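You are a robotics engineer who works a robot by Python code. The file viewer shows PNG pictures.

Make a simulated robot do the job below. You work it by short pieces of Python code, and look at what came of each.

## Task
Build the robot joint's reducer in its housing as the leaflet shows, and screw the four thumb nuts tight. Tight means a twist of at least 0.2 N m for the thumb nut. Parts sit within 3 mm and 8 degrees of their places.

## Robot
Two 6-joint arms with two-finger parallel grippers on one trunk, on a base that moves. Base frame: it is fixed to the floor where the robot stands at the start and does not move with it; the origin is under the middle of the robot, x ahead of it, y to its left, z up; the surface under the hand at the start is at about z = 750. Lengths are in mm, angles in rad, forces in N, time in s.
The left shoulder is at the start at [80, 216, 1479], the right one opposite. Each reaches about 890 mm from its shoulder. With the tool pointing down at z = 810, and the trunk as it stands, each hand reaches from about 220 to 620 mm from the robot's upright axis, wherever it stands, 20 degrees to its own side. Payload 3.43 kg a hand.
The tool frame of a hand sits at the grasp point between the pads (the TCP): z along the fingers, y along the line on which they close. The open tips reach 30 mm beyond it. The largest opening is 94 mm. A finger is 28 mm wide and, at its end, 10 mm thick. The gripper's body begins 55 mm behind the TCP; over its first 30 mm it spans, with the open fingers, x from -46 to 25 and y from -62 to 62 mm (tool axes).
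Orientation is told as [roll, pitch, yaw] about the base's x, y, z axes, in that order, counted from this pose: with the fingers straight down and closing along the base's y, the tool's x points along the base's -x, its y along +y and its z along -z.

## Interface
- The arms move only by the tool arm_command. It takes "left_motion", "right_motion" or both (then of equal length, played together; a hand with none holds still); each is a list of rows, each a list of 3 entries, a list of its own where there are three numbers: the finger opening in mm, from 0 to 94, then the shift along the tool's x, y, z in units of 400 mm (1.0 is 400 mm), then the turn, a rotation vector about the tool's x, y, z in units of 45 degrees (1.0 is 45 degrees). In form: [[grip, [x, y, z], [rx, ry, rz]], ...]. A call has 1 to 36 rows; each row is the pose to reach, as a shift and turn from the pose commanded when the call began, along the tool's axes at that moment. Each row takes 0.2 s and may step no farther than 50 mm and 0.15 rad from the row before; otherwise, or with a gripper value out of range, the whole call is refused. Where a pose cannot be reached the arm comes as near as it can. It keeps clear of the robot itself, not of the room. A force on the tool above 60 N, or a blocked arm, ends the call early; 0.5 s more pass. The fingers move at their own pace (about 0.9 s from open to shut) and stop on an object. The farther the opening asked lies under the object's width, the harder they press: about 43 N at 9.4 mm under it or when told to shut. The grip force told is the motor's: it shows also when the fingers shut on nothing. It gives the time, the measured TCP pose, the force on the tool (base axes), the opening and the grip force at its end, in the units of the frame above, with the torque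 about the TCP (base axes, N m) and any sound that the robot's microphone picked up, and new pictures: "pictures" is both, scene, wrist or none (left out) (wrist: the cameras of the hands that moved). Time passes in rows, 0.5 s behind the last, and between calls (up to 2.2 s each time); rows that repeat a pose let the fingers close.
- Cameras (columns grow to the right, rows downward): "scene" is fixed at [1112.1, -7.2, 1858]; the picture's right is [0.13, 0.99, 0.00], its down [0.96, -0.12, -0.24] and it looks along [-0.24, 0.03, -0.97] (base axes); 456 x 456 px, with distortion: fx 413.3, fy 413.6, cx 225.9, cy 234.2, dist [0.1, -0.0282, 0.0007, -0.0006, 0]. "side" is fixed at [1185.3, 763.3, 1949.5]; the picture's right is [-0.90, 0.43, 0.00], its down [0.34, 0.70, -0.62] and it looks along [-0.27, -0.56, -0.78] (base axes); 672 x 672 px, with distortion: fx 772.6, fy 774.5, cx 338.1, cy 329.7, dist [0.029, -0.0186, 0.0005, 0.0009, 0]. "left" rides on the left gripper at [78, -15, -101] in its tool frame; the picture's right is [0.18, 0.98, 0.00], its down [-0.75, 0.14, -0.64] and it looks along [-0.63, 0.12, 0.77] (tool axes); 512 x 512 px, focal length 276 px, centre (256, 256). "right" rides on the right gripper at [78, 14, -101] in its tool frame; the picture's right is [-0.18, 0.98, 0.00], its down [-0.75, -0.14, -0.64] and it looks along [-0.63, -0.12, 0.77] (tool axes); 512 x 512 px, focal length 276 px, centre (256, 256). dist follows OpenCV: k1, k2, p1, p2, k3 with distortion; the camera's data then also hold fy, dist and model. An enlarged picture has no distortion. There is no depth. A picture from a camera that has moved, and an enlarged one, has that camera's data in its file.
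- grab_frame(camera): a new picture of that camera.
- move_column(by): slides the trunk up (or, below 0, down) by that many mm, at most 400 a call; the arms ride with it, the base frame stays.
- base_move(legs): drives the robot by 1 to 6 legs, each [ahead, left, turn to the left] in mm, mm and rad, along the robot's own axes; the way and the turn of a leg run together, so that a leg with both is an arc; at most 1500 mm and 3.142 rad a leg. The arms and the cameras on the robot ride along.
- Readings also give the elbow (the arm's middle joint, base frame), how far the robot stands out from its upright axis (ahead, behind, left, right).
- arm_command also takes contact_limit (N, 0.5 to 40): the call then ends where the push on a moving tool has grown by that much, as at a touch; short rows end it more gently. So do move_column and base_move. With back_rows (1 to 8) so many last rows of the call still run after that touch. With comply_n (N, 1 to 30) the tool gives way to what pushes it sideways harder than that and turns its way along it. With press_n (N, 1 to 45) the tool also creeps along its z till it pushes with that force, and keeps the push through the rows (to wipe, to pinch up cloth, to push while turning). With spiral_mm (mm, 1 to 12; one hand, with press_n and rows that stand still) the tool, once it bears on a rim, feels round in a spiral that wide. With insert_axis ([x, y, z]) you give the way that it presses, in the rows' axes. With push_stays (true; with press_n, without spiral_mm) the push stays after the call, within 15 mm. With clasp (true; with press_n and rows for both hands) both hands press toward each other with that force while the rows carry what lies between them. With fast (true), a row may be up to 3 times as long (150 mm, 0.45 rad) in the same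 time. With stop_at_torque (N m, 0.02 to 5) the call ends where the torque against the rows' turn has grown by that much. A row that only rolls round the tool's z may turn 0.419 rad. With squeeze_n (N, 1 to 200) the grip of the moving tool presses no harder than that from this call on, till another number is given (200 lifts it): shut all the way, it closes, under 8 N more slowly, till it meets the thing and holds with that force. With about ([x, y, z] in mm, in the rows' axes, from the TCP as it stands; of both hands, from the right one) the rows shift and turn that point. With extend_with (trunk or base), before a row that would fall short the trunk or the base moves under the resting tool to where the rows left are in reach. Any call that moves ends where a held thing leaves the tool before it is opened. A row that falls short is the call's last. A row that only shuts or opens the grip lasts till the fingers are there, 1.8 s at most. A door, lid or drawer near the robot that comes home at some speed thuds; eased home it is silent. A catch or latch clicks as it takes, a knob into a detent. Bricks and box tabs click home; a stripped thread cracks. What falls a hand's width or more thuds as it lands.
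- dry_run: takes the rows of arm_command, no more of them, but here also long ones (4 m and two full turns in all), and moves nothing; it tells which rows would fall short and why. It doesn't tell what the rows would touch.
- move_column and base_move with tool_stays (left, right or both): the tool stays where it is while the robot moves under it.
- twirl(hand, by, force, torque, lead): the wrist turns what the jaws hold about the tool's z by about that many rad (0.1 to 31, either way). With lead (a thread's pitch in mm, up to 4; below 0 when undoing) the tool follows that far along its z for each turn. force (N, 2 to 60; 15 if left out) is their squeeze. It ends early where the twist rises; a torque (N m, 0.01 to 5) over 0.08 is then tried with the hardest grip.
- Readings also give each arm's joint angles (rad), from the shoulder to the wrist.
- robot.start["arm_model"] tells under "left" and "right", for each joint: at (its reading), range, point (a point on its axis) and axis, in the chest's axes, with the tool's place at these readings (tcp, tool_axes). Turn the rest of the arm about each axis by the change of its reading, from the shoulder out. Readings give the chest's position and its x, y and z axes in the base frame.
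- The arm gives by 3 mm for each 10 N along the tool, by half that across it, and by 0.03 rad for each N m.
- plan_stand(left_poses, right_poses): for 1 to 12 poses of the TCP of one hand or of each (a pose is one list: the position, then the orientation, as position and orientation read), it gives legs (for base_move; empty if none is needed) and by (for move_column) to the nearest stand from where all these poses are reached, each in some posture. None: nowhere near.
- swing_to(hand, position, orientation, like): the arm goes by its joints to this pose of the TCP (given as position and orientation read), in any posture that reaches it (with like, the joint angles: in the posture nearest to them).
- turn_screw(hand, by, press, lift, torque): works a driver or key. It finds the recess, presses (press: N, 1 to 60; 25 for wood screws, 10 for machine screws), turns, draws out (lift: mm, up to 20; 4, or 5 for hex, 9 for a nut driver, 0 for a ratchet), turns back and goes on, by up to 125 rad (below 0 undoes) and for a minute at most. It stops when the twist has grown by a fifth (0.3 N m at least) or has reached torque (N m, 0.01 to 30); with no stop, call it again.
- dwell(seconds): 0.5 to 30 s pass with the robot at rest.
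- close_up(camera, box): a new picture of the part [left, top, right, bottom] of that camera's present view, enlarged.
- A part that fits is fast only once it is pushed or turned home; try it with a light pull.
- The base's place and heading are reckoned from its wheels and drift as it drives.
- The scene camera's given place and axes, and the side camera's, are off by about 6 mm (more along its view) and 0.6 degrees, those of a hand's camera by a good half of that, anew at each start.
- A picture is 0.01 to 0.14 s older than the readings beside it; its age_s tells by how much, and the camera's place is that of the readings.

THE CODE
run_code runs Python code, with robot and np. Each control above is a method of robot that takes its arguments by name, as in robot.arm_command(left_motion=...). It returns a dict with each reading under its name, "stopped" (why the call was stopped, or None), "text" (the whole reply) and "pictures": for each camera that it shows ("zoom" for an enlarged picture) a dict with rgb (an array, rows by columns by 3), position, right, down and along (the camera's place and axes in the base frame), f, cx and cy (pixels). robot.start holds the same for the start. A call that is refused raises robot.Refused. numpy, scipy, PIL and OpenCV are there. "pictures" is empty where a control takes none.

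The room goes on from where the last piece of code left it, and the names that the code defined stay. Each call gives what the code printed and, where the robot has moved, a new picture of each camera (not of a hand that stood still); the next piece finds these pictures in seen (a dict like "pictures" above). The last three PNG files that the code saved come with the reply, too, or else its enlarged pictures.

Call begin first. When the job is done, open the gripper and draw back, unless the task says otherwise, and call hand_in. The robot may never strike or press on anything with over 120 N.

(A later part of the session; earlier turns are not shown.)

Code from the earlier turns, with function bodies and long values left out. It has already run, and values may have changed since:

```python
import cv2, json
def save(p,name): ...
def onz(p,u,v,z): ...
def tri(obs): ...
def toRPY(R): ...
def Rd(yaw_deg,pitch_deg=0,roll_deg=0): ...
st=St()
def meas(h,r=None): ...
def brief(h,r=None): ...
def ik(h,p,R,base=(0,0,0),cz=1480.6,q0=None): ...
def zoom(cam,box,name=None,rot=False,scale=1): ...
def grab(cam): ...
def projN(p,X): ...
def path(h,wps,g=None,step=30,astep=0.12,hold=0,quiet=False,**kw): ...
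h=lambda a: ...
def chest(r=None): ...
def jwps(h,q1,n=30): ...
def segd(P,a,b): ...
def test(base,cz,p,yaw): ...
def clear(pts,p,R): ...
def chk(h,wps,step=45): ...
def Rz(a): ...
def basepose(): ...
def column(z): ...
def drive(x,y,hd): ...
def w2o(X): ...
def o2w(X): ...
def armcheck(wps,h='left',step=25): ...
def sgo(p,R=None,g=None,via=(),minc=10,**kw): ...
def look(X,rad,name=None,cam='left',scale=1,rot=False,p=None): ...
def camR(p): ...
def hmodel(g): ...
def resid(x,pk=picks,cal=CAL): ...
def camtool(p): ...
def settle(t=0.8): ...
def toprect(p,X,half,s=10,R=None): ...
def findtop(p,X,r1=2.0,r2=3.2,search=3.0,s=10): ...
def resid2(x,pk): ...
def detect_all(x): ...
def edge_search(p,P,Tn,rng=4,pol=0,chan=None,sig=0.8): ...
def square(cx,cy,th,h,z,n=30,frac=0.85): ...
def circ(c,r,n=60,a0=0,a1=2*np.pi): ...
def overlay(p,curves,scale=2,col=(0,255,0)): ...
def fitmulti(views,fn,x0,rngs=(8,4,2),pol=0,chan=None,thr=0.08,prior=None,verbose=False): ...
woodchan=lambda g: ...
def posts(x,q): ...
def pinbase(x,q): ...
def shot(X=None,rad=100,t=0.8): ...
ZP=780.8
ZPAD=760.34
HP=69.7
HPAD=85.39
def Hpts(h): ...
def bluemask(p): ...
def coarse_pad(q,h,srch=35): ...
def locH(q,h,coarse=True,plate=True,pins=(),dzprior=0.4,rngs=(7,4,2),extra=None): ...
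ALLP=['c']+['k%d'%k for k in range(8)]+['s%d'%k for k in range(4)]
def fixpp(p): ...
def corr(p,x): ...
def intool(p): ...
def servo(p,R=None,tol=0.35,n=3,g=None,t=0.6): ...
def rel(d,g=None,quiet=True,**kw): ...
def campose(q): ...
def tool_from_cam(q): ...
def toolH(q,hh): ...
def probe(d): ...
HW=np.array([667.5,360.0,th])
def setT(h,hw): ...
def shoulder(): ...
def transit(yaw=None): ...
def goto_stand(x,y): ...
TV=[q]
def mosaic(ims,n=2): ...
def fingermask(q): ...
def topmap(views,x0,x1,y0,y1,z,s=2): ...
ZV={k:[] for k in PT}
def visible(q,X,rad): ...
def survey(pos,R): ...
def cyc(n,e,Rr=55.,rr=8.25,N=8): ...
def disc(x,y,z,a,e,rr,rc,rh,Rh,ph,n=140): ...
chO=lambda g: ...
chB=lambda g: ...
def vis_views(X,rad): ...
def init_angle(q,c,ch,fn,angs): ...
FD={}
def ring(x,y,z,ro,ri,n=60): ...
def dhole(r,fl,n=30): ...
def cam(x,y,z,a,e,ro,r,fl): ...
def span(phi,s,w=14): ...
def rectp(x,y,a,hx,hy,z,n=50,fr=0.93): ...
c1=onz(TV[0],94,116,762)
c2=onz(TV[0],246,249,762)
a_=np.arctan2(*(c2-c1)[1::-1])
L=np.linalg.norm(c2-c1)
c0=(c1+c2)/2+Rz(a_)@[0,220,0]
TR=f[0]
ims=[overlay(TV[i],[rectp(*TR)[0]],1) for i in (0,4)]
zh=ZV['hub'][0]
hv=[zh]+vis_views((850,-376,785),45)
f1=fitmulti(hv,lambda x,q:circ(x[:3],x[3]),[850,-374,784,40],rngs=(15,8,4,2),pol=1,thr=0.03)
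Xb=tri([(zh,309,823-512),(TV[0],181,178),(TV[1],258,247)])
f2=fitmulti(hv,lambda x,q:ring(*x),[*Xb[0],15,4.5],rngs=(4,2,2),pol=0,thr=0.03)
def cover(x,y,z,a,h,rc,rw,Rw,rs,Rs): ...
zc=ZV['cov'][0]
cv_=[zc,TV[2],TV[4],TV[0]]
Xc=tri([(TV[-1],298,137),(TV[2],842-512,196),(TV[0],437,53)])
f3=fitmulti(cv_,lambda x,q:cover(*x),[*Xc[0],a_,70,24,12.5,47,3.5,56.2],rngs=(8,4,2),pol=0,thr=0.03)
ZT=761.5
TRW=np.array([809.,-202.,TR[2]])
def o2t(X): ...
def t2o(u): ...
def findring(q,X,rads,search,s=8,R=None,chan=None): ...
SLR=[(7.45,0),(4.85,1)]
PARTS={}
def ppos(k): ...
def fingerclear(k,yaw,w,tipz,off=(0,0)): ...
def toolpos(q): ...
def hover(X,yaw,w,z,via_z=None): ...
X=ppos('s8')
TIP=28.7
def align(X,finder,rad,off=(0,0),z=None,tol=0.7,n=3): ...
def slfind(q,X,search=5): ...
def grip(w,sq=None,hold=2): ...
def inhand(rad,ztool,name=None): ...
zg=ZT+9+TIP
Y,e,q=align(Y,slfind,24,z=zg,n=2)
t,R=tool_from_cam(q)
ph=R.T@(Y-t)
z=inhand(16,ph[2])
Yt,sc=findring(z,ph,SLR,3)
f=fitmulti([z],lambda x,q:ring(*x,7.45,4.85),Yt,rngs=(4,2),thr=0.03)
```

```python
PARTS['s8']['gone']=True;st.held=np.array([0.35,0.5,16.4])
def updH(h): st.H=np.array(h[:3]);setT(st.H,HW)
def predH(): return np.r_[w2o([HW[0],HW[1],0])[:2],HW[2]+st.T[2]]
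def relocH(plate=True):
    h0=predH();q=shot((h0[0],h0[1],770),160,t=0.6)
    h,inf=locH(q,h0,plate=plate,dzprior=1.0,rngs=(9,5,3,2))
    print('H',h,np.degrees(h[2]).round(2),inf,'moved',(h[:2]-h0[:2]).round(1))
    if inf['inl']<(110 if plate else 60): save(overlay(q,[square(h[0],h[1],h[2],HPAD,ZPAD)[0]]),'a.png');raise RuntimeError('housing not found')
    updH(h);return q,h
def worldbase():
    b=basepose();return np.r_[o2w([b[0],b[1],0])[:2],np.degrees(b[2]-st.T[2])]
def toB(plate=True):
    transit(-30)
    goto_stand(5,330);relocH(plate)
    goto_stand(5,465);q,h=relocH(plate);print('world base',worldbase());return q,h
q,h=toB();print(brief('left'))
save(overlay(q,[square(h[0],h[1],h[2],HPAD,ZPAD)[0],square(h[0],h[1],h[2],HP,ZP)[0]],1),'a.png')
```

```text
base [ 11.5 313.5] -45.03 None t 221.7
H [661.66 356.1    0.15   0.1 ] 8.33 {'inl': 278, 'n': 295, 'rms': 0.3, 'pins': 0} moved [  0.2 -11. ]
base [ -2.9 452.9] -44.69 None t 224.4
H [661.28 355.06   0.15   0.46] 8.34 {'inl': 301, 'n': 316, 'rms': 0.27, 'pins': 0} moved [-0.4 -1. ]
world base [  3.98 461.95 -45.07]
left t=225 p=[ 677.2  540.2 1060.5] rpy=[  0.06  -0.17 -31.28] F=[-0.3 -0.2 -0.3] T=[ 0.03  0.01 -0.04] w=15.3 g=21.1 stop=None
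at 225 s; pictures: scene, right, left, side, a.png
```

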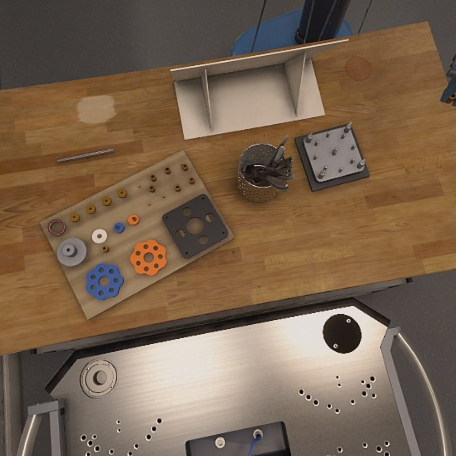

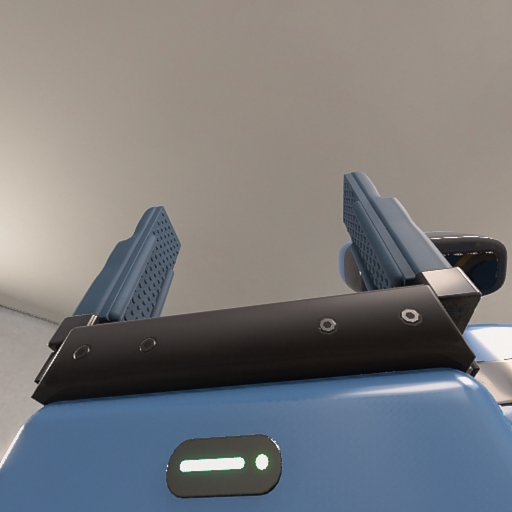

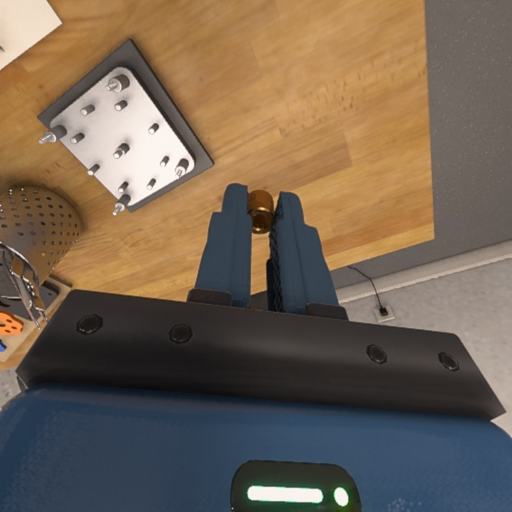

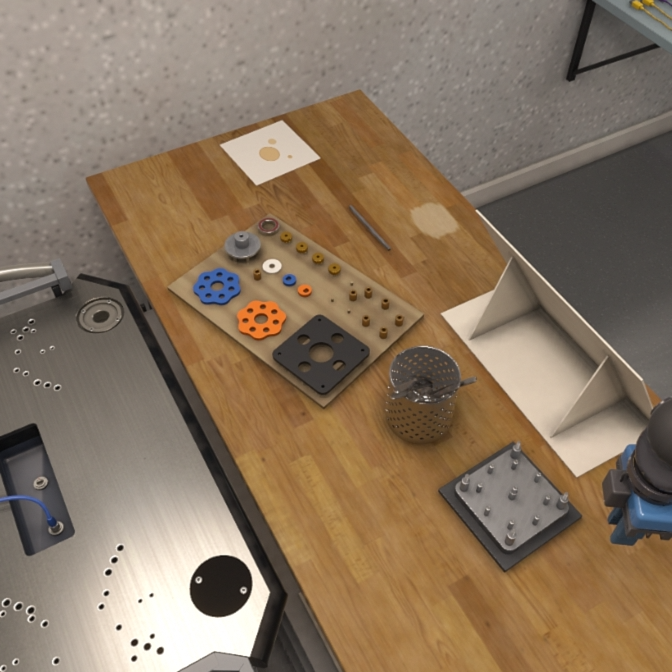

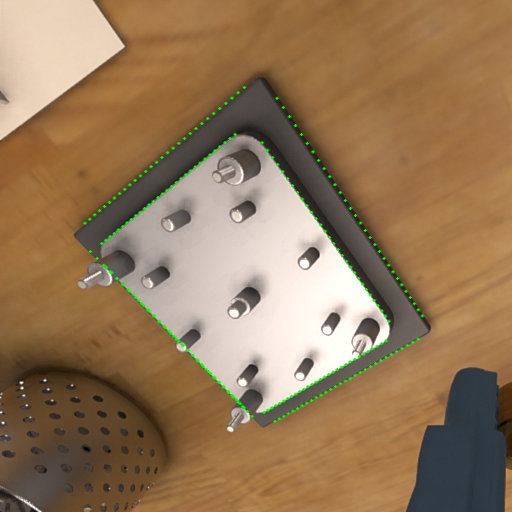

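```python
def bestcz(X,yaw,q4min=0.58,R=None):
    c,C=chest();b=(c[0],c[1],np.arctan2(C[1,0],C[0,0]));R=Rd(yaw) if R is None else R
    for cz in range(1505,1150,-8):
        q,e,pts=ik('left',X,R,b,cz,st.r['left_joint angles'])
        if e<0.5 and q[3]>q4min: return cz
    raise RuntimeError('no trunk height')
def fineH(pins=ALLP,plate=True,extra=None,t=0.8,rad=95):
    q=shot((st.H[0],st.H[1],785),rad,t=t)
    h,inf=locH(q,st.H,coarse=False,plate=plate,pins=pins,dzprior=1.5,rngs=(9,5,3,2),extra=extra)
    tt,R=tool_from_cam(q);q['h']=h;q['inf']=inf
    return q,h,tt,R
def hoverH(target,held,yaw,gap,tol=0.45,n=4,R_=None,**kw):
    """target(h)->3d point; held: point in tool frame to bring gap mm above it"""
    for i in range(n):
        q,h,tt,R=fineH(**kw)
        e=target(h)+[0,0,h[3]+gap]-(tt+R@held)
        print('  e',e.round(2),'rpy',np.degrees(toRPY(R)).round(2),q['inf'])
        if (np.linalg.norm(e[:2])<tol and abs(e[2])<1.5) or i==n-1: break
        rel(e*[0.85,0.85,1] if np.linalg.norm(e[:2])<1.5 else e,hold=1)
    return e,q
def approachH(X,held,yaw,zlow,gap=14,R=None):
    R=Rd(yaw) if R is None else R;tcp=np.array(X)+[0,0,gap]-R@held
    column(bestcz([tcp[0],tcp[1],zlow],yaw,R=R))
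    p=st.cmd['left'][0];mid=np.array([tcp[0],tcp[1],max(tcp[2],min(p[2],930))])
    sgo(tcp,R,via=[((mid[0]+10,max(mid[1],400),max(mid[2],min(p[2],960))),R),(mid,R)],quiet=True,astep=0.14,step=25)
k='k3';yaw=np.degrees(st.H[2])-45;bot=st.held+[0,0,20]
approachH(Hpts(st.H)[k],bot,yaw,808)
print(armcheck([(st.cmd['left'][0]-[0,0,40],None)]))
e,q=hoverH(lambda h:Hpts(h)[k],bot,yaw,4)
h=q['h'];save(overlay(q,[square(h[0],h[1],h[2],HP,ZP+h[3])[0]]+[circ(X+[0,0,h[3]],2.5,12)[0] for X in Hpts(h).values()],1.5),'a.png')
z=inhand(22,30);save(z,'b.png')
```

```text
left t=228 p=[619.8 383.8 855.1] rpy=[  0.06   0.   -36.61] F=[-0.4 -0.4 -1.1] T=[-0.03  0.02  0.01] w=15.0 g=19.7 stop=None err=4.8
(np.float64(2.9773711915009935e-13), array([183,  94,  47,  86,  84,  70, 181,  84]), 362, np.float64(0.7861228616476996))
  e [ -0.58   2.02 -11.44] rpy [  0.12   0.1  -36.68] {'inl': 165, 'n': 225, 'rms': 0.26, 'pins': 4}
  e [-0.11 -0.55  0.74] rpy [  0.09   0.09 -36.66] {'inl': 157, 'n': 200, 'rms': 0.2, 'pins': 3}
  e [-0.11 -0.51  0.62] rpy [  0.1    0.09 -36.66] {'inl': 161, 'n': 203, 'rms': 0.22, 'pins': 3}
  e [ 0.72 -0.52 -0.06] rpy [  0.09   0.14 -36.61] {'inl': 159, 'n': 189, 'rms': 0.2, 'pins': 2}
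at 234 s; pictures: scene, left, side, a.png, b.png
```

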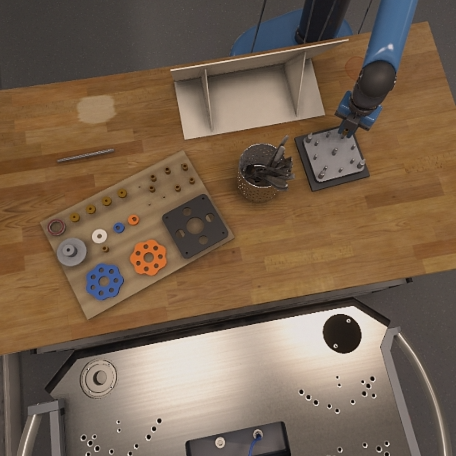

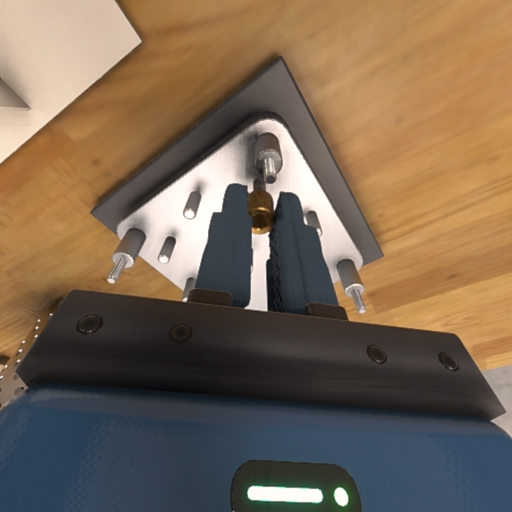

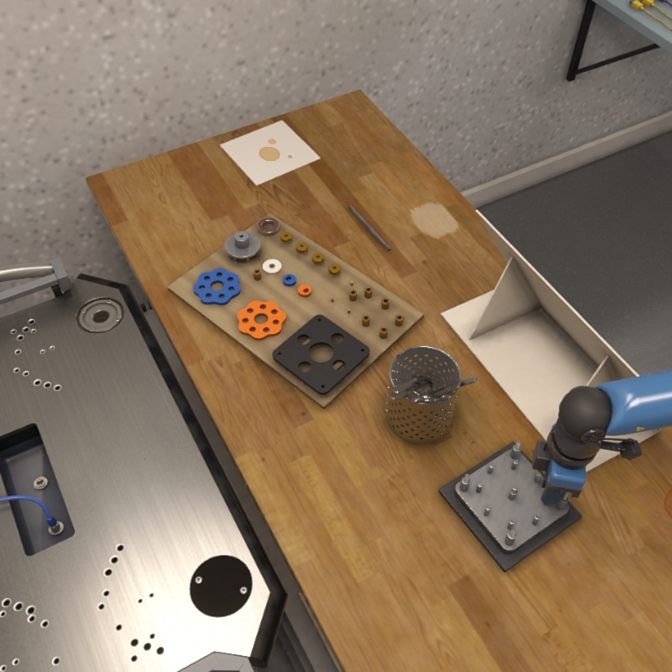

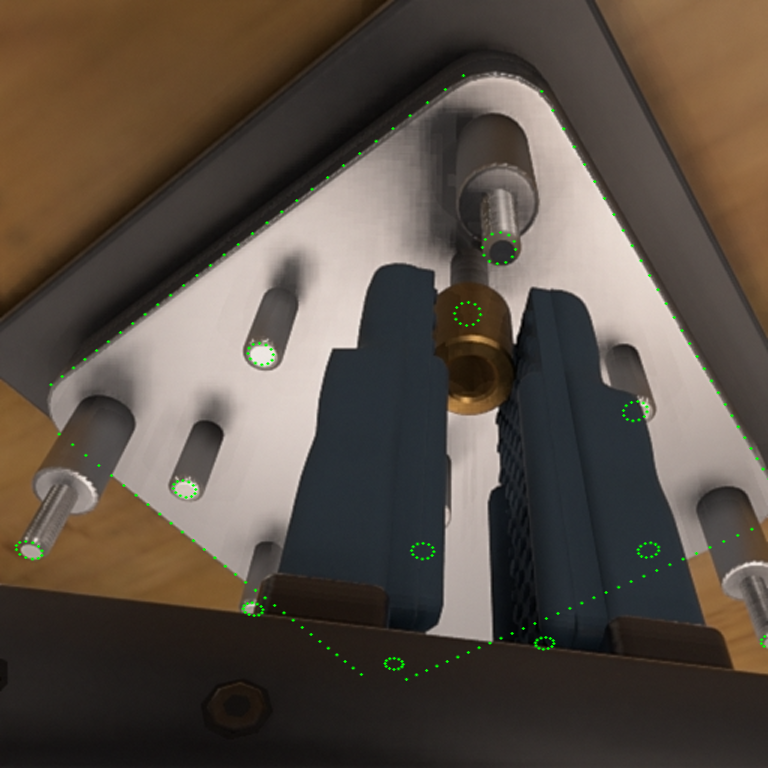

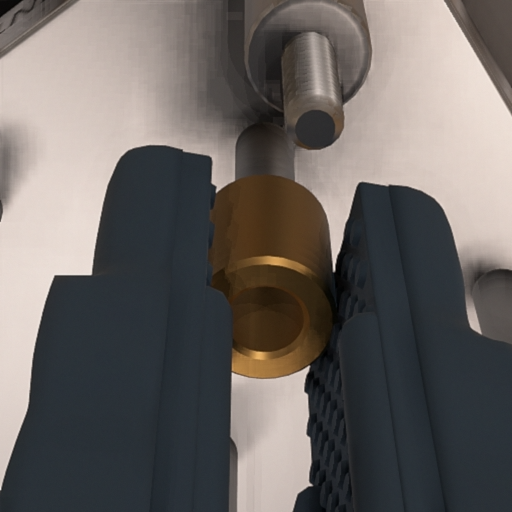

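```python
r=rel([e[0]*0.6,e[1]*0.6,e[2]-26],step=1.5,contact_limit=8,quiet=False)
q,h,tt,R=fineH();print('bottom above plate',(tt+R@bot)[2]-ZP-h[3],'xy err',(Hpts(h)[k]-(tt+R@bot))[:2],brief('left'))
z=inhand(22,30);save(z,'b.png')
```

```text
left t=238 p=[617.8 385.5 818.4] rpy=[  0.06   0.   -36.61] F=[ 0.6  1.  -0.2] T=[-0.01  0.02  0.  ] w=15.0 g=20.1 stop=None err=3.1
bottom above plate 0.8057274723748704 xy err [-0.23 -0.05] left t=239 p=[617.8 385.4 818.4] rpy=[  0.06   0.11 -36.61] F=[ 0.  -0.7 -1. ] T=[ 0.02 -0.01 -0.02] w=15.0 g=20.7 stop=None
at 239 s; pictures: scene, left, side, b.png
```

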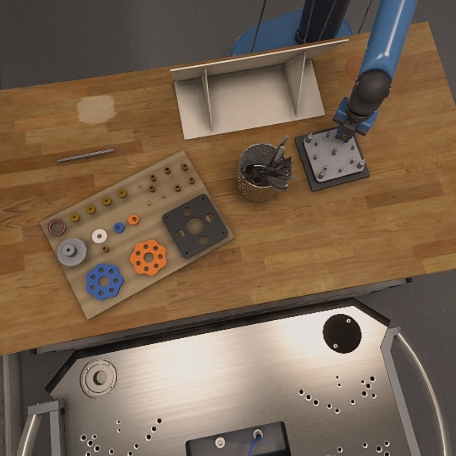

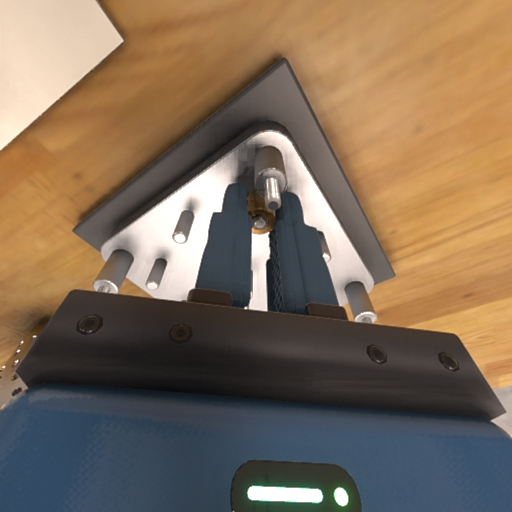

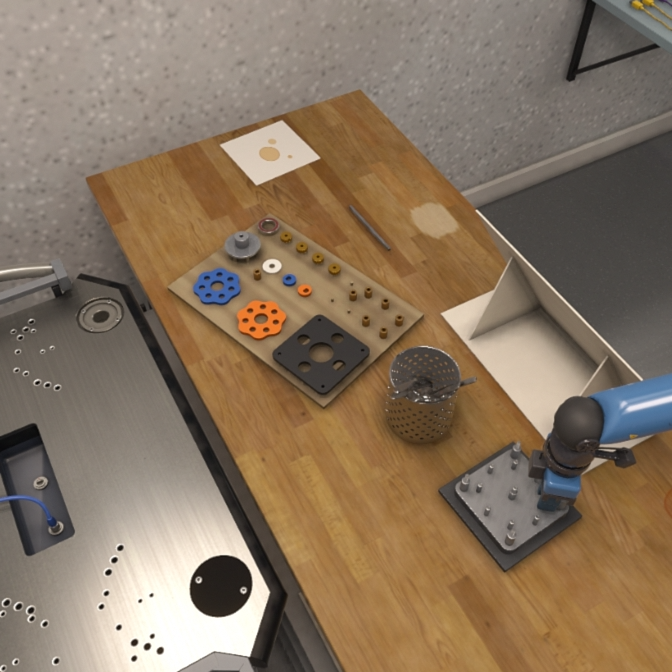

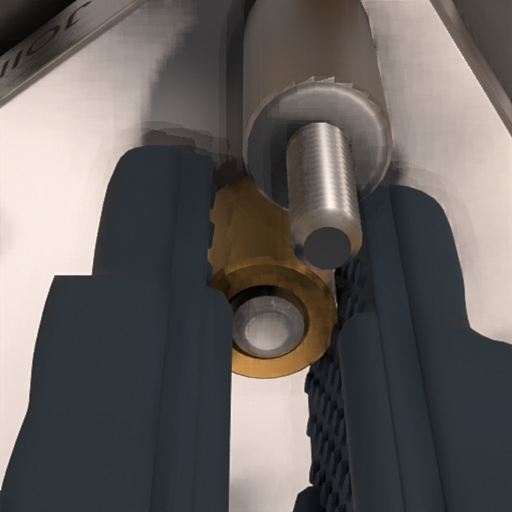

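```python
r=rel([0,0,-4],step=1,contact_limit=4,quiet=False)
grip(24,hold=4);rel([0,0,45],step=8)
q,h,tt,R=fineH();save(q,'a.png')
def coarse_rect(q,c,srch=45):
    hx,hy=TR[3],TR[4];s_=1;best=None
    for da in np.radians([-1.5,0,1.5]):
        im,ok=toprect(q,(c[0],c[1],ZT),hy+12+srch,s_,Rz(c[2]+da))
        w0=woodchan(im.astype(np.float32));w=np.clip((w0-0.27)/0.06,-1,1);w[(w0<0.1)|~ok]=0
        n=int(hy+12);yy,xx=np.mgrid[-n:n+1,-n:n+1];d=np.maximum(abs(xx)-hx,abs(yy)-hy)
        T=np.where((d>0)&(d<10),1.,np.where((d<=0)&(d>-10),-1.,0)).astype(np.float32)
        cc=cv2.matchTemplate(w.astype(np.float32),T,cv2.TM_CCORR);j,i=np.unravel_index(cc.argmax(),cc.shape);o=(cc.shape[0]-1)/2
        if best is None or cc.max()>best[0]: best=(cc.max(),np.r_[np.array(c[:2])+Rz(c[2]+da)[:2,:2]@[i-o,j-o],c[2]+da])
    return best[1]
def relocT():
    c=np.r_[w2o([TRW[0],TRW[1],0])[:2],TRW[2]+st.T[2]];q=shot(t=0.6)
    c1=coarse_rect(q,c)
    f=fitmulti([q],lambda x,q:rectp(x[0],x[1],x[2],TR[3],TR[4],ZT),c1,rngs=(6,3,2),pol=-1,chan=woodchan,thr=0.02)
    print('tray',f,'moved',(f[0][:2]-c[:2]).round(1))
    if f[1]<50: save(overlay(q,[rectp(*f[0],TR[3],TR[4],ZT)[0]]),'a.png');raise RuntimeError('tray not found')
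    st.TR=f[0];setT(st.TR,TRW);return q
def toA(x=115,y=-380):
    transit(-30);goto_stand(x,y)
    if abs(worldbase()[0]-x)>30 or abs(worldbase()[1]-y)>45: goto_stand(x,y)
    q=relocT();print('world base',worldbase());return q
q=toA();save(overlay(q,[rectp(*st.TR,TR[3],TR[4],ZT)[0]]+[circ(ppos(k),v['r'],16)[0] for k,v in PARTS.items()],1.5),'b.png')
```

```text
left t=241 p=[618.4 385.7 817.3] rpy=[ -0.06   0.   -36.61] F=[-0.4 -3.6  0.9] T=[-0.08 -0.05 -0.01] w=15.0 g=20.9 stop=stopped in row 3 (left hand): the force on the tool changed by as much as was asked; the commanded pose now lies on the row's line, as far along as the tool got err=0.0
base [ 124.1 -380.6] -44.06 None t 255.0
tray (array([ 805.04, -184.36,    0.4 ]), 81, 88, 0.32716076535658106) moved [-1.5 21.6]
world base [ 126.07 -391.31  -44.65]
at 256 s; pictures: scene, right, left, side, a.png, b.png
```

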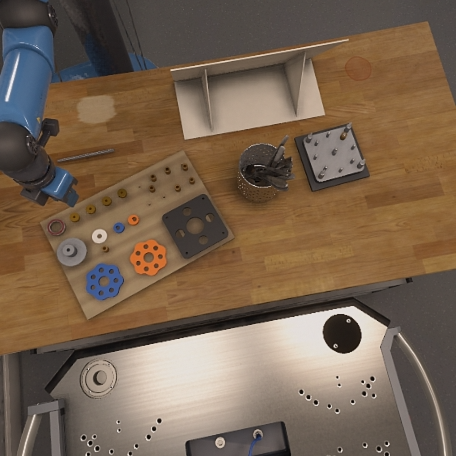

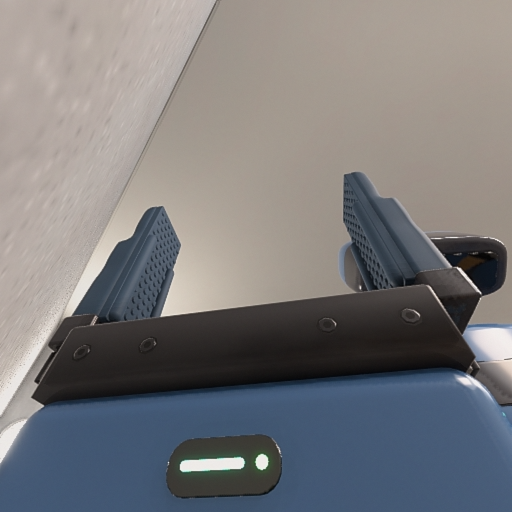

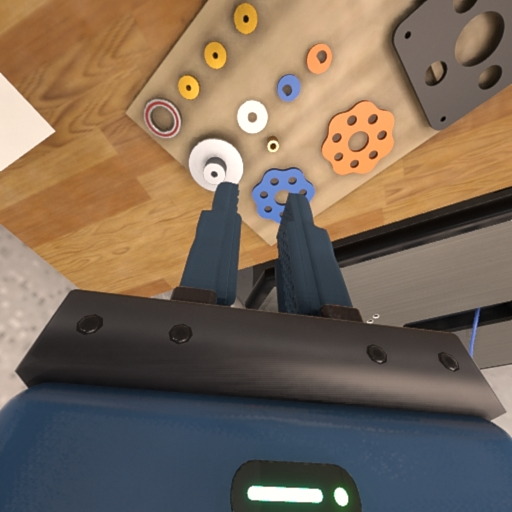

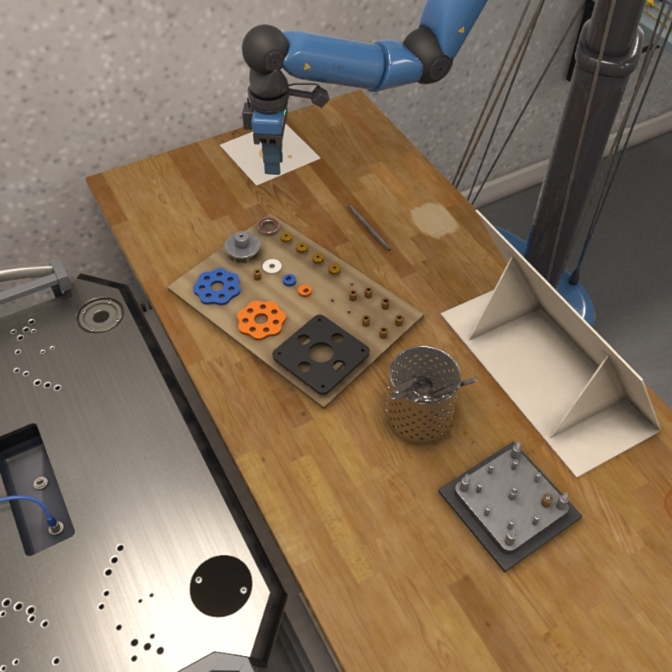

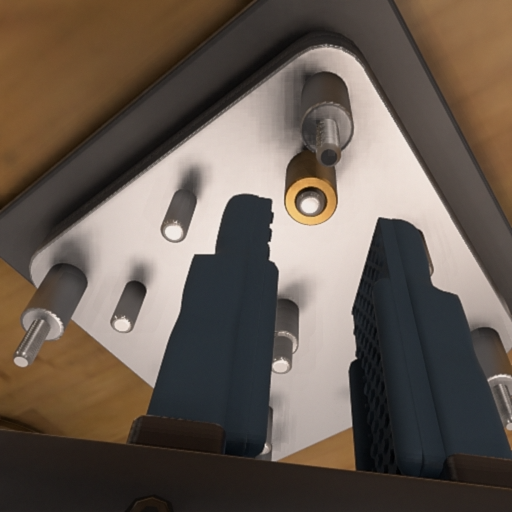

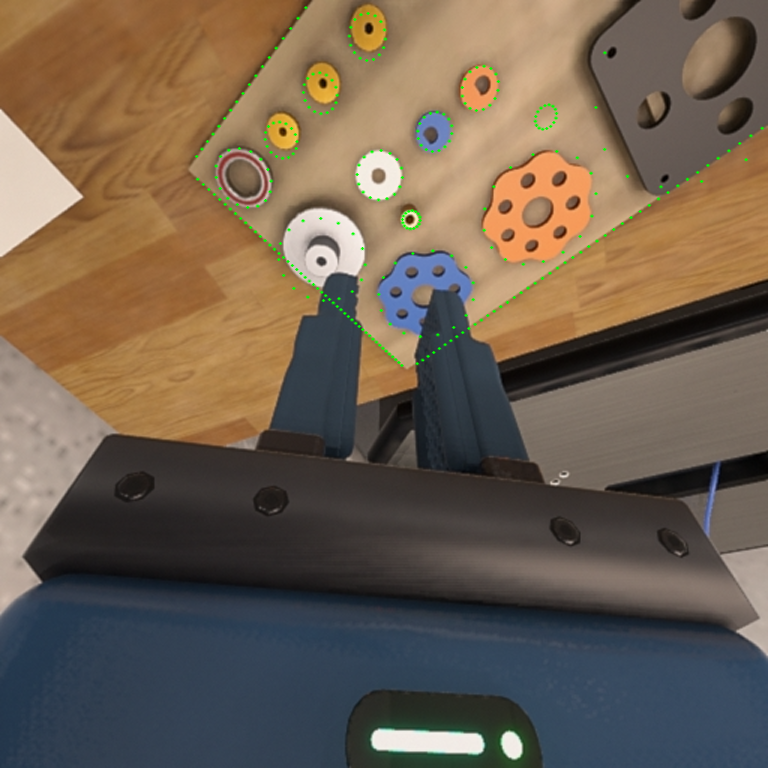

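```python
def lowercol(cz):
    assert st.cmd['left'][0][2]-(chest()[0][2]-cz)>=865, 'hand would come too low'
    column(cz)
def pick_sleeve(k,yaw):
    X=ppos(k);print(k,'finger clearance',fingerclear(k,yaw,26,770))
    lowercol(max(1330,min(1420,bestcz([X[0],X[1],795],yaw,0.8))))
    hover(X,yaw,26,828,880)
    Y,e,q=align(X,lambda q,X:slfind(q,X,7),26,z=826,n=2,tol=0.9)
    zg=ZT+9+TIP
    r=rel([e[0],e[1],e[2]+zg-826],step=4,contact_limit=5)
    if r['stopped']: raise RuntimeError('touched on the way down')
    Y,e,q=align(Y,lambda q,X:slfind(q,X,3),24,z=zg,n=2,tol=1.0)
    t,R=tool_from_cam(q);ph=R.T@(Y-t);ph[2]=(ph[2]+(t[2]+meas('left')[0][2]-0.3)/2-781.5)/2 if False else ph[2]
    grip(0,20,hold=6)
    r=rel([0,0,32],step=4,contact_limit=12)
    if r['stopped'] or not 13.5<st.r['left_width']<16.8: print(brief('left'));raise RuntimeError('bad grip')
    z=inhand(16,ph[2]);Yt,sc=findring(z,[ph[0],0.5,ph[2]],SLR,2)
    print('before',ph,'in hand',Yt,round(sc,2),'w',st.r['left_width']);st.held=Yt;PARTS[k]['gone']=True
    return overlay(z,[ring(*Yt,7.45,4.85)[0]],1)
def place_sleeve(k,dyaw):
    yaw=np.degrees(st.H[2])+dyaw;bot=st.held+[0,0,20]
    approachH(Hpts(st.H)[k],bot,yaw,808,gap=10)
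    em,m,el,q4=armcheck([(st.cmd['left'][0]-[0,0,36],None)]);print('clear',m)
    if m.min()<12 or em>1: raise RuntimeError('clearance')
    e,q=hoverH(lambda h:Hpts(h)[k],bot,yaw,4,tol=0.8,n=3)
    if q['inf']['inl']<90 or np.linalg.norm(e[:2])>1.6: raise RuntimeError('alignment')
    r=rel([e[0]*0.6,e[1]*0.6,e[2]-29],step=1.5,contact_limit=7)
    q,h,tt,R=fineH();d=(tt+R@bot)[2]-ZP-h[3];print('bottom above plate %.1f'%d,(Hpts(h)[k]-(tt+R@bot))[:2])
    if d>2.5: raise RuntimeError('not down')
    grip(24,hold=4);rel([0,0,45],step=8)
    q,h,tt,R=fineH();updH(h);return q['rgb']
im1=pick_sleeve('s7',0);toB();im2=place_sleeve('k7',-45);save(np.hstack([im1,im2]),'a.png')
```

```text
s7 finger clearance (np.float64(18.4), 'hub')
before [-0.92  0.17 18.89] in hand [-2.17  0.88 18.89] 0.36 w 15.0
base [  0.  327.7] -44.92 None t 281.3
H [654.76 362.95   0.15   0.83] 8.84 {'inl': 292, 'n': 311, 'rms': 0.32, 'pins': 0} moved [ -3.  -13.2]
base [ -5.7 449.1] -43.89 None t 284.2
H [655.61 357.55   0.15   1.04] 8.83 {'inl': 304, 'n': 316, 'rms': 0.3, 'pins': 0} moved [ 0.9 -5.4]
world base [  7.64 461.6  -44.75]
clear [ 98  35  41  75  47 127 150  73]
  e [ 0.93 -1.5  -6.71] rpy [ -0.05  -0.06 -35.78] {'inl': 227, 'n': 250, 'rms': 0.16, 'pins': 7}
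  e [0.29 0.28 0.37] rpy [  0.    -0.08 -35.78] {'inl': 221, 'n': 244, 'rms': 0.16, 'pins': 7}
bottom above plate -2.8 [-1.65  0.92]
at 302 s; pictures: scene, right, left, side, a.png
```

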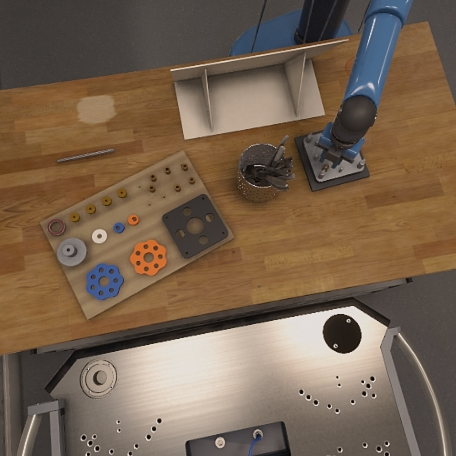

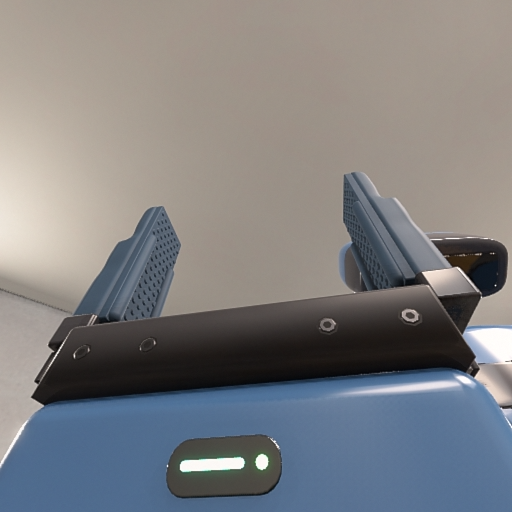

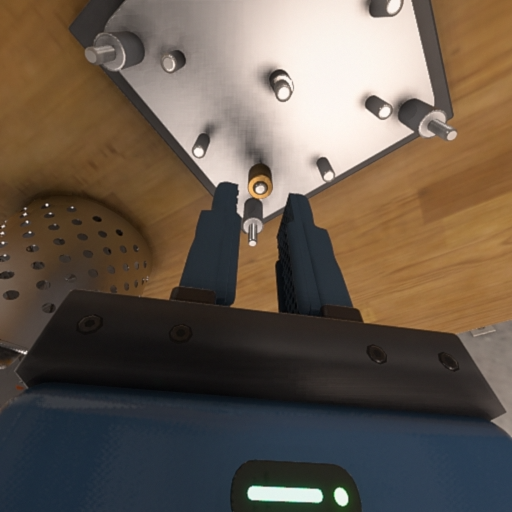

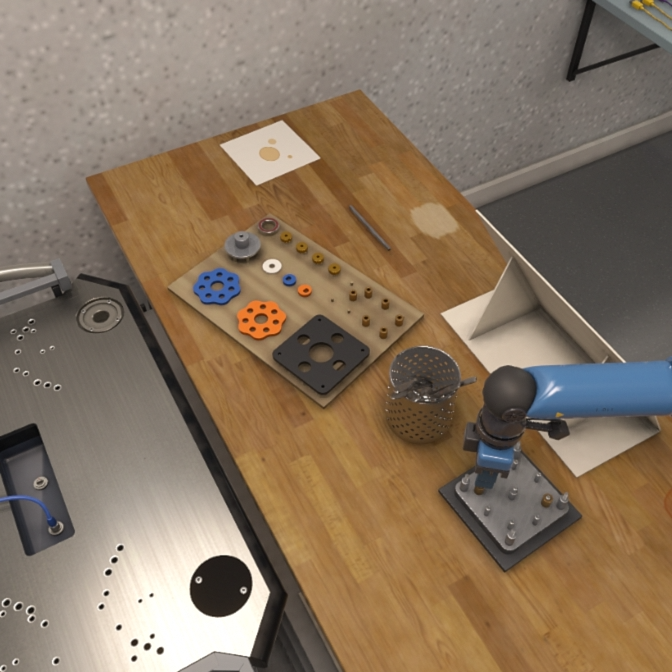

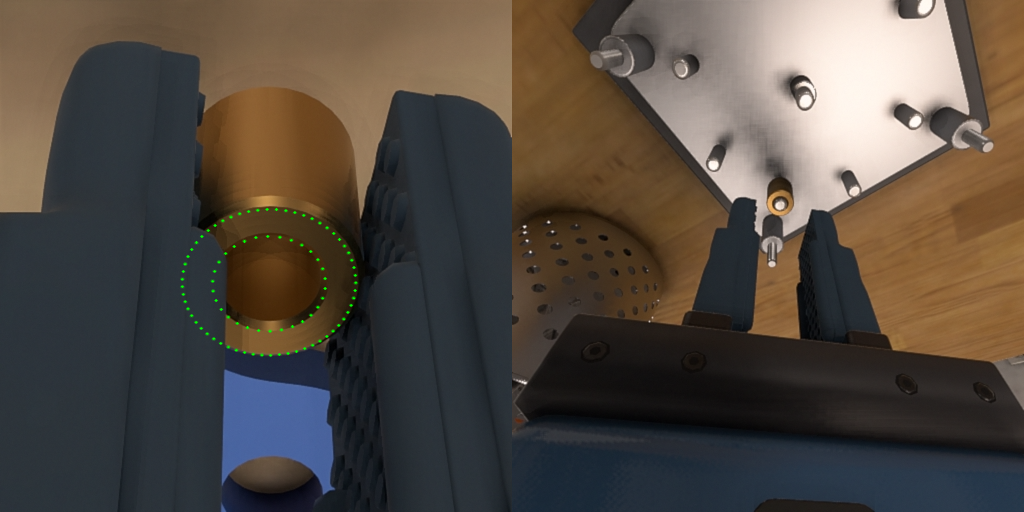

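```python
def sleeve_model(x,q):
    P,T=ring(x[0],x[1],x[2],7.45,4.85)
    a=np.arctan2(q['position'][1]-x[1],q['position'][0]-x[0]);p,t=circ((x[0],x[1],x[2]+19.5),8.0,20,a-0.9,a+1.3)
    P=np.vstack([P,p]);T=np.vstack([T,t]);k=P[:,1]-x[1]>-3.5 if False else np.ones(len(P),bool)
    return P,T
def inhand_sleeve(ph):
    z=inhand(16,ph[2]);best=None
    for dz in (-2.5,-1.25,0,1.25,2.5):
        Yt,sc=findring(z,[ph[0]-0.64*dz,0.5,ph[2]+dz],SLR,2.5)
        if best is None or sc>best[1]: best=(Yt,sc)
    f=fitmulti([z],sleeve_model,best[0],rngs=(5,3,2),thr=0.03,prior=[3,3,1.5])
    print('before',ph,'coarse',best[0],round(best[1],2),'fit',f)
    return f[0],overlay(z,[sleeve_model(f[0],z)[0]],1)
def pick_sleeve(k,yaw):
    X=ppos(k);print(k,'finger clearance',fingerclear(k,yaw,26,770))
    lowercol(max(1330,min(1420,bestcz([X[0],X[1],795],yaw,0.8))))
    hover(X,yaw,26,828,880)
    Y,e,q=align(X,lambda q,X:slfind(q,X,7),26,z=826,n=2,tol=0.9)
    zg=ZT+9+TIP
    r=rel([e[0],e[1],e[2]+zg-826],step=4,contact_limit=5)
    if r['stopped']: raise RuntimeError('touched on the way down')
    Y,e,q=align(Y,lambda q,X:slfind(q,X,3),24,z=zg,n=2,tol=1.0)
    t,R=tool_from_cam(q);ph=R.T@(Y-t)
    grip(0,20,hold=6)
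    r=rel([0,0,32],step=4,contact_limit=12)
    if r['stopped'] or not 13.5<st.r['left_width']<16.8: print(brief('left'));raise RuntimeError('bad grip')
    st.held,im=inhand_sleeve(ph);PARTS[k]['gone']=True
    return im
ims=[]
for s_,y_,k_,d_ in [('s1',0,'k5',-135),('s2',20,'k4',-45)]:
    toA(105,-340);ims.append(pick_sleeve(s_,y_));toB();ims.append(place_sleeve(k_,d_));save(mosaic(ims),'a.png')
```

```text
base [ 107.5 -339.2] -44.06 None t 313.2
tray (array([ 801.53, -188.85,    0.41]), 87, 91, 0.26923131522451044) moved [-5.4 12.6]
world base [ 111.8  -336.92  -45.33]
s1 finger clearance (np.float64(14.8), 's3')
before [ 1.64  0.29 16.27] coarse [ 1.41  0.88 18.77] 0.25 fit (array([ 3.79,  0.45, 15.16]), 53, 87, 0.3208102958407425)
left t=333 p=[ 752.5 -196.6  970.9] rpy=[  0.17   0.11 -23.72] F=[0.5 0.1 1.2] T=[-0.02 -0.02 -0.01] w=0.0 g=23.6 stop=stopped in row 9 (left hand): the held thing left the tool; the commanded pose is now the measured one err=0.0
heard: thud
base [-27.9 319.1] -44.29 None t 339.4
H [641.57 363.4    0.16   0.33] 9.43 {'inl': 259, 'n': 320, 'rms': 0.3, 'pins': 0} moved [-6.  -6.5]
base [-26.8 444. ] -42.97 None t 342.0
H [641.22 361.82   0.16   0.99] 9.42 {'inl': 255, 'n': 285, 'rms': 0.26, 'pins': 0} moved [-0.3 -1.6]
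world base [  1.77 458.82 -44.43]
clear [151  57  27  66  42 152  70  77]
  e [ 1.25  0.27 -6.06] rpy [   0.      0.16 -125.56] {'inl': 220, 'n': 232, 'rms': 0.25, 'pins': 5}
  e [ 0.71 -0.55  0.78] rpy [  -0.08    0.17 -125.47] {'inl': 206, 'n': 230, 'rms': 0.23, 'pins': 5}
  e [-0.65 -1.25  0.51] rpy [  -0.07    0.22 -125.43] {'inl': 208, 'n': 231, 'rms': 0.23, 'pins': 5}
left t=356 p=[607.1 311.  831.3] rpy=[  -0.17    0.11 -125.54] F=[0.7 0.3 1.2] T=[ 0.    0.02 -0.03] w=0.0 g=23.0 stop=stopped in row 11 (left hand): the force on the tool changed by as much as was asked; the commanded pose now lies on the row's line, as far along as the tool got err=0.0
bottom above plate 15.2 [-0.61 -1.2 ]
Traceback (most recent call last):
  File "code59", line 32, in <module>
    toA(105,-340);ims.append(pick_sleeve(s_,y_));toB();ims.append(place_sleeve(k_,d_));save(mosaic(ims),'a.png')
                                                                  ~~~~~~~~~~~~^^^^^^^
  File "code58", line 30, in place_sleeve
    if d>2.5: raise RuntimeError('not down')
              ^^^^^^^^^^^^^^^^^^^^^^^^^^^^^^
RuntimeError: not down
at 356 s; pictures: scene, right, left, side, 546_zoom.png, 550_zoom.png, 554_zoom.png
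```

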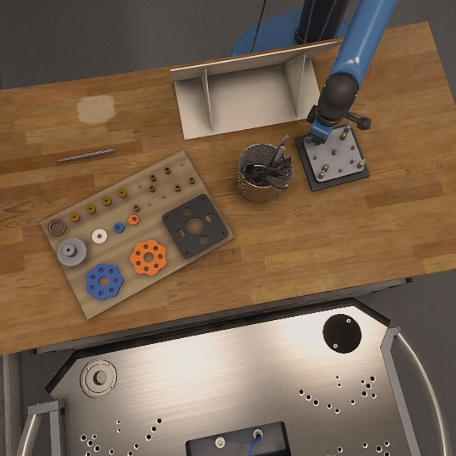

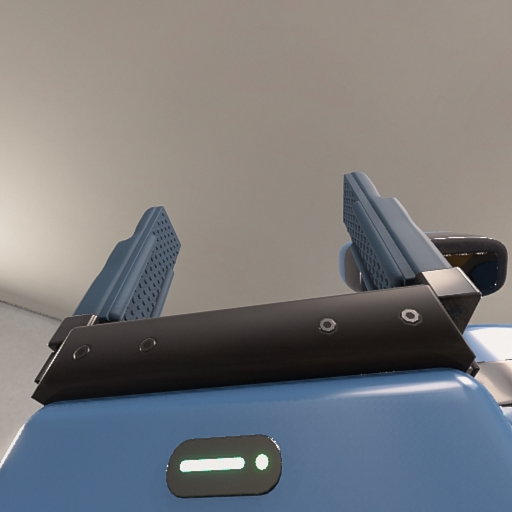

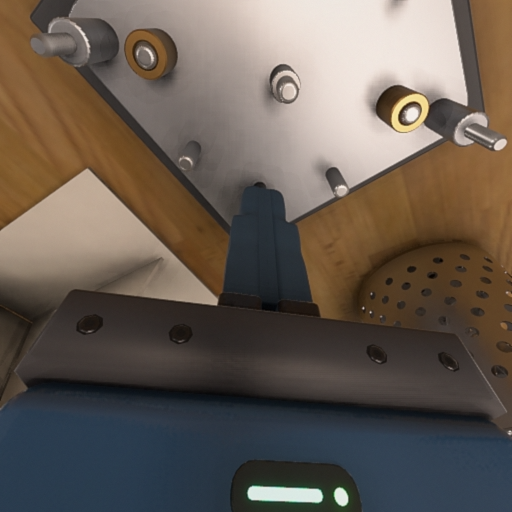

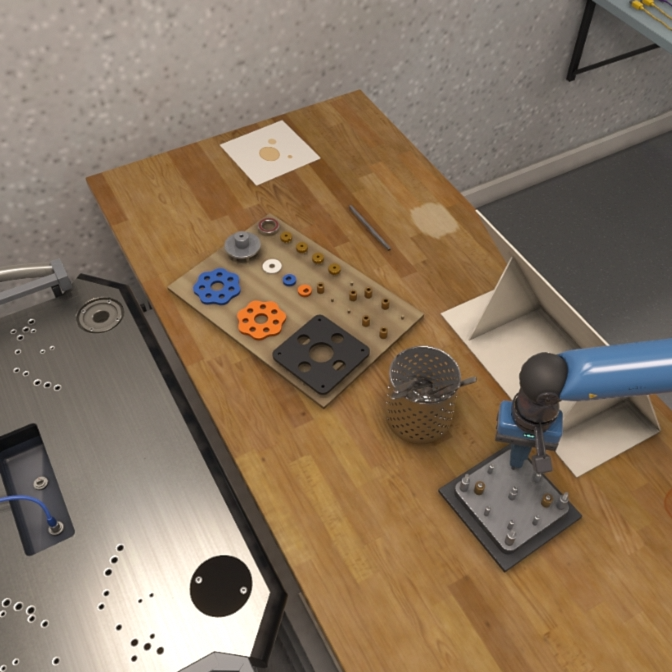

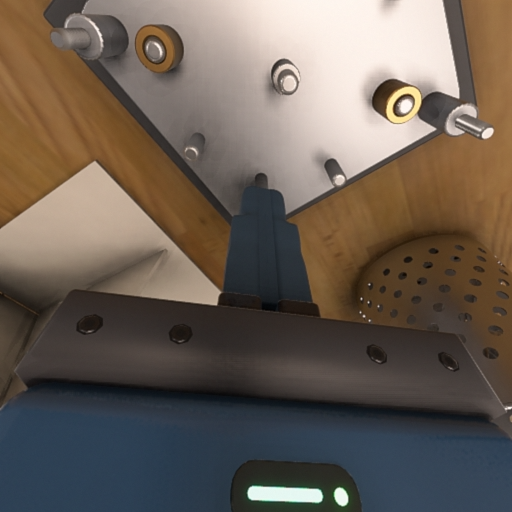

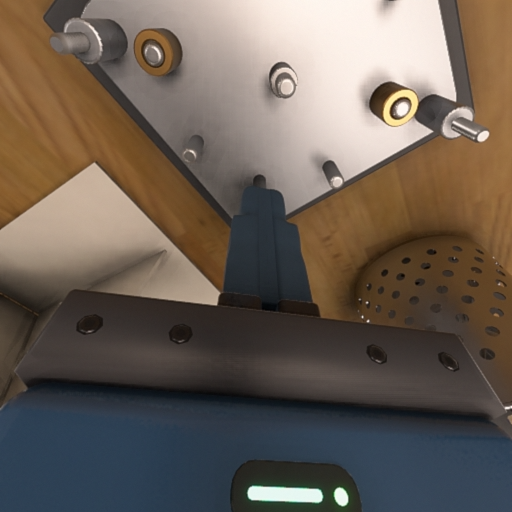

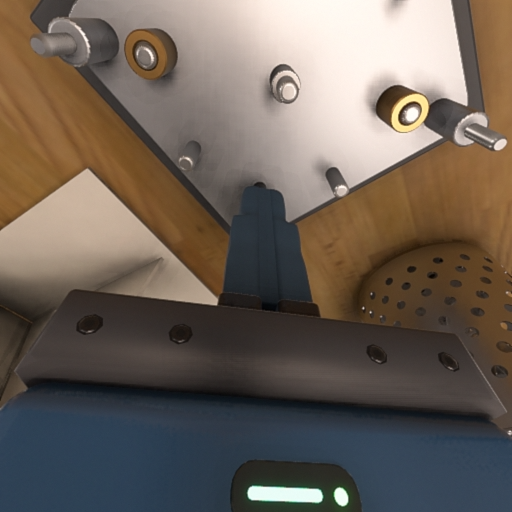

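```python
_path=path
def path(h,wps,g=None,**kw):
    r=_path(h,wps,g,**kw)
    if (r['stopped'] and 'as was asked' not in r['stopped'] and not kw.get('stop_at_torque') and not kw.get('spiral_mm')) or r.get('short'): raise RuntimeError('stop: %s'%r['stopped'])
    return r
def holding(lo,hi):
    w=st.r['left_width']
    if not lo<w<hi: raise RuntimeError('width %.1f'%w)
rel([0,0,45],step=8)
save(ims[0],'a.png')
zoom('side',[270,245,430,355],'b.png');zoom('scene',[115,145,205,235],'c.png');
```

```text
at 358 s; pictures: scene, left, side, a.png, b.png, c.png
```

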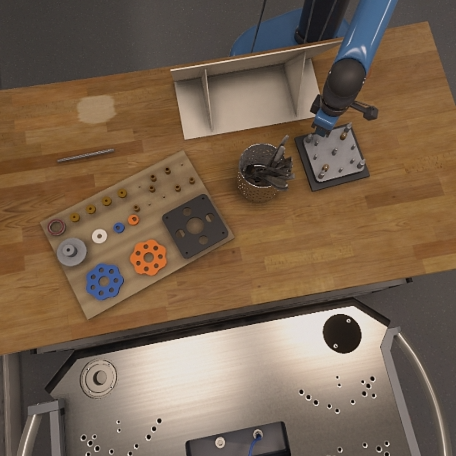

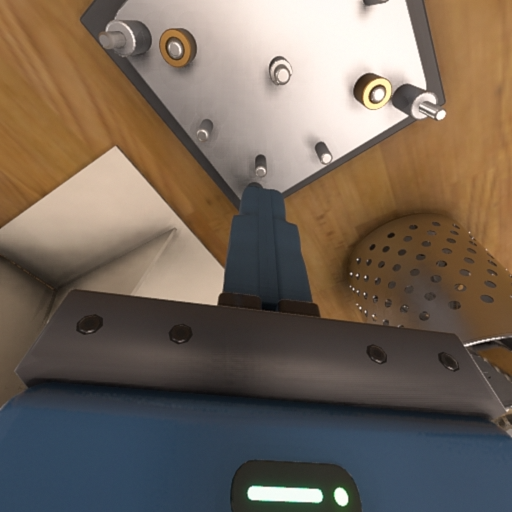

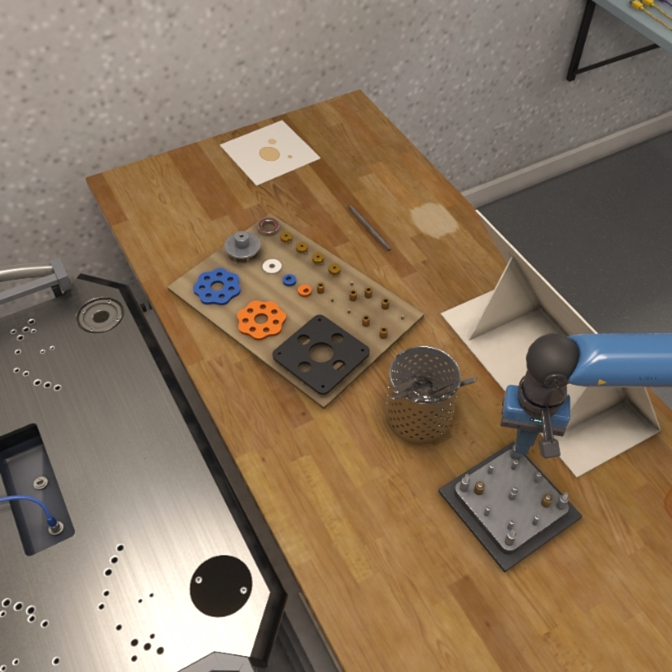

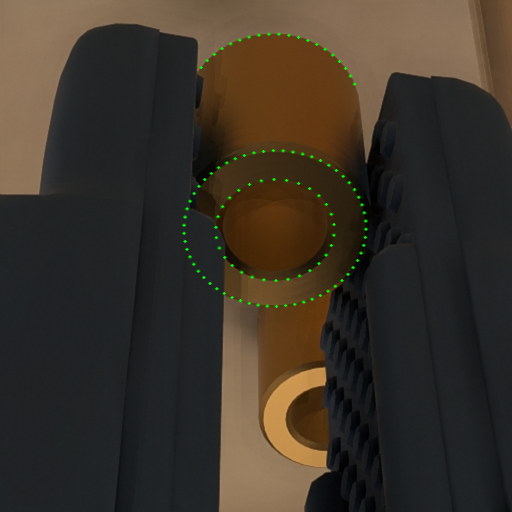

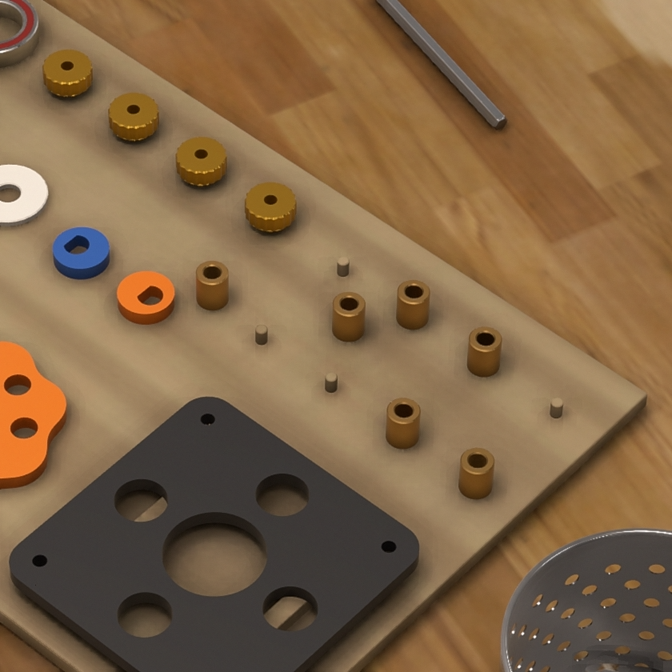

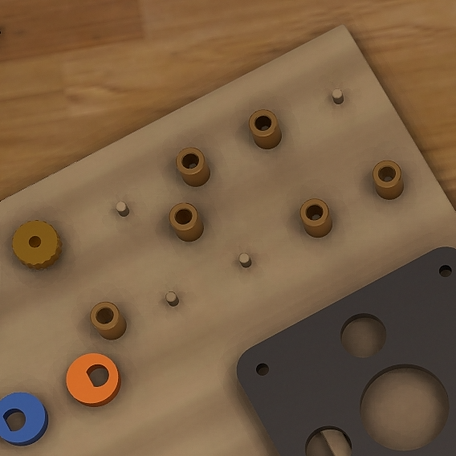

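```python
def transit(yaw=-90,reach=575):
    R=st.cmd['left'][1] if yaw is None else Rd(yaw)
    p=st.cmd['left'][0]
    if p[2]<880: sgo([p[0],p[1],885],None,quiet=True,step=20)
    c0=chest()[0][2]
    sh=shoulder();tp=np.array([sh[0]+reach,sh[1],1062-(1505-c0)])
    if tp[2]<890:
        column(c0+890-tp[2]);tp[2]=890
    p=st.cmd['left'][0];via=[]
    if o2w(p)[1]>150: via=[([p[0],p[1],max(p[2],min(tp[2],930))],None),([p[0]+20,max(p[1],w2o([650,420,0])[1]),max(p[2],min(tp[2],980))],None)]
    sgo(tp,R,quiet=True,via=via,step=25,astep=0.12)
    column(1505)
def toA(x=115,y=-380):
    transit();goto_stand(x,y)
    if abs(worldbase()[0]-x)>30 or abs(worldbase()[1]-y)>45: goto_stand(x,y)
    q=relocT();print('world base',worldbase());return q
grip(26,hold=3)
q=toA(105,-340)
X=onz(q,*projN(q,np.r_[t2o((-55,32)),781.5]),781.5);Y,sc=findring(q,X,SLR,25,s=4);print(Y,sc,o2t(Y))
PARTS['s1']=dict(u=o2t(Y),r=8,top=781.5)
save(overlay(q,[rectp(*st.TR,TR[3],TR[4],ZT)[0]]+[circ(ppos(k),v['r'],16)[0] for k,v in PARTS.items() if not v.get('gone')],1.5),'a.png')
```

```text
base [  88.8 -338.9] -42.46 None t 371.9
tray (array([ 798.75, -179.  ,    0.42]), 70, 86, 0.2990284346729709) moved [ 1.8 17.4]
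world base [  95.64 -345.43  -43.78]
[ 739.76 -178.95  781.5 ] 0.5727860331535339 [-53.94  23.88]
at 373 s; pictures: scene, right, left, side, a.png
```

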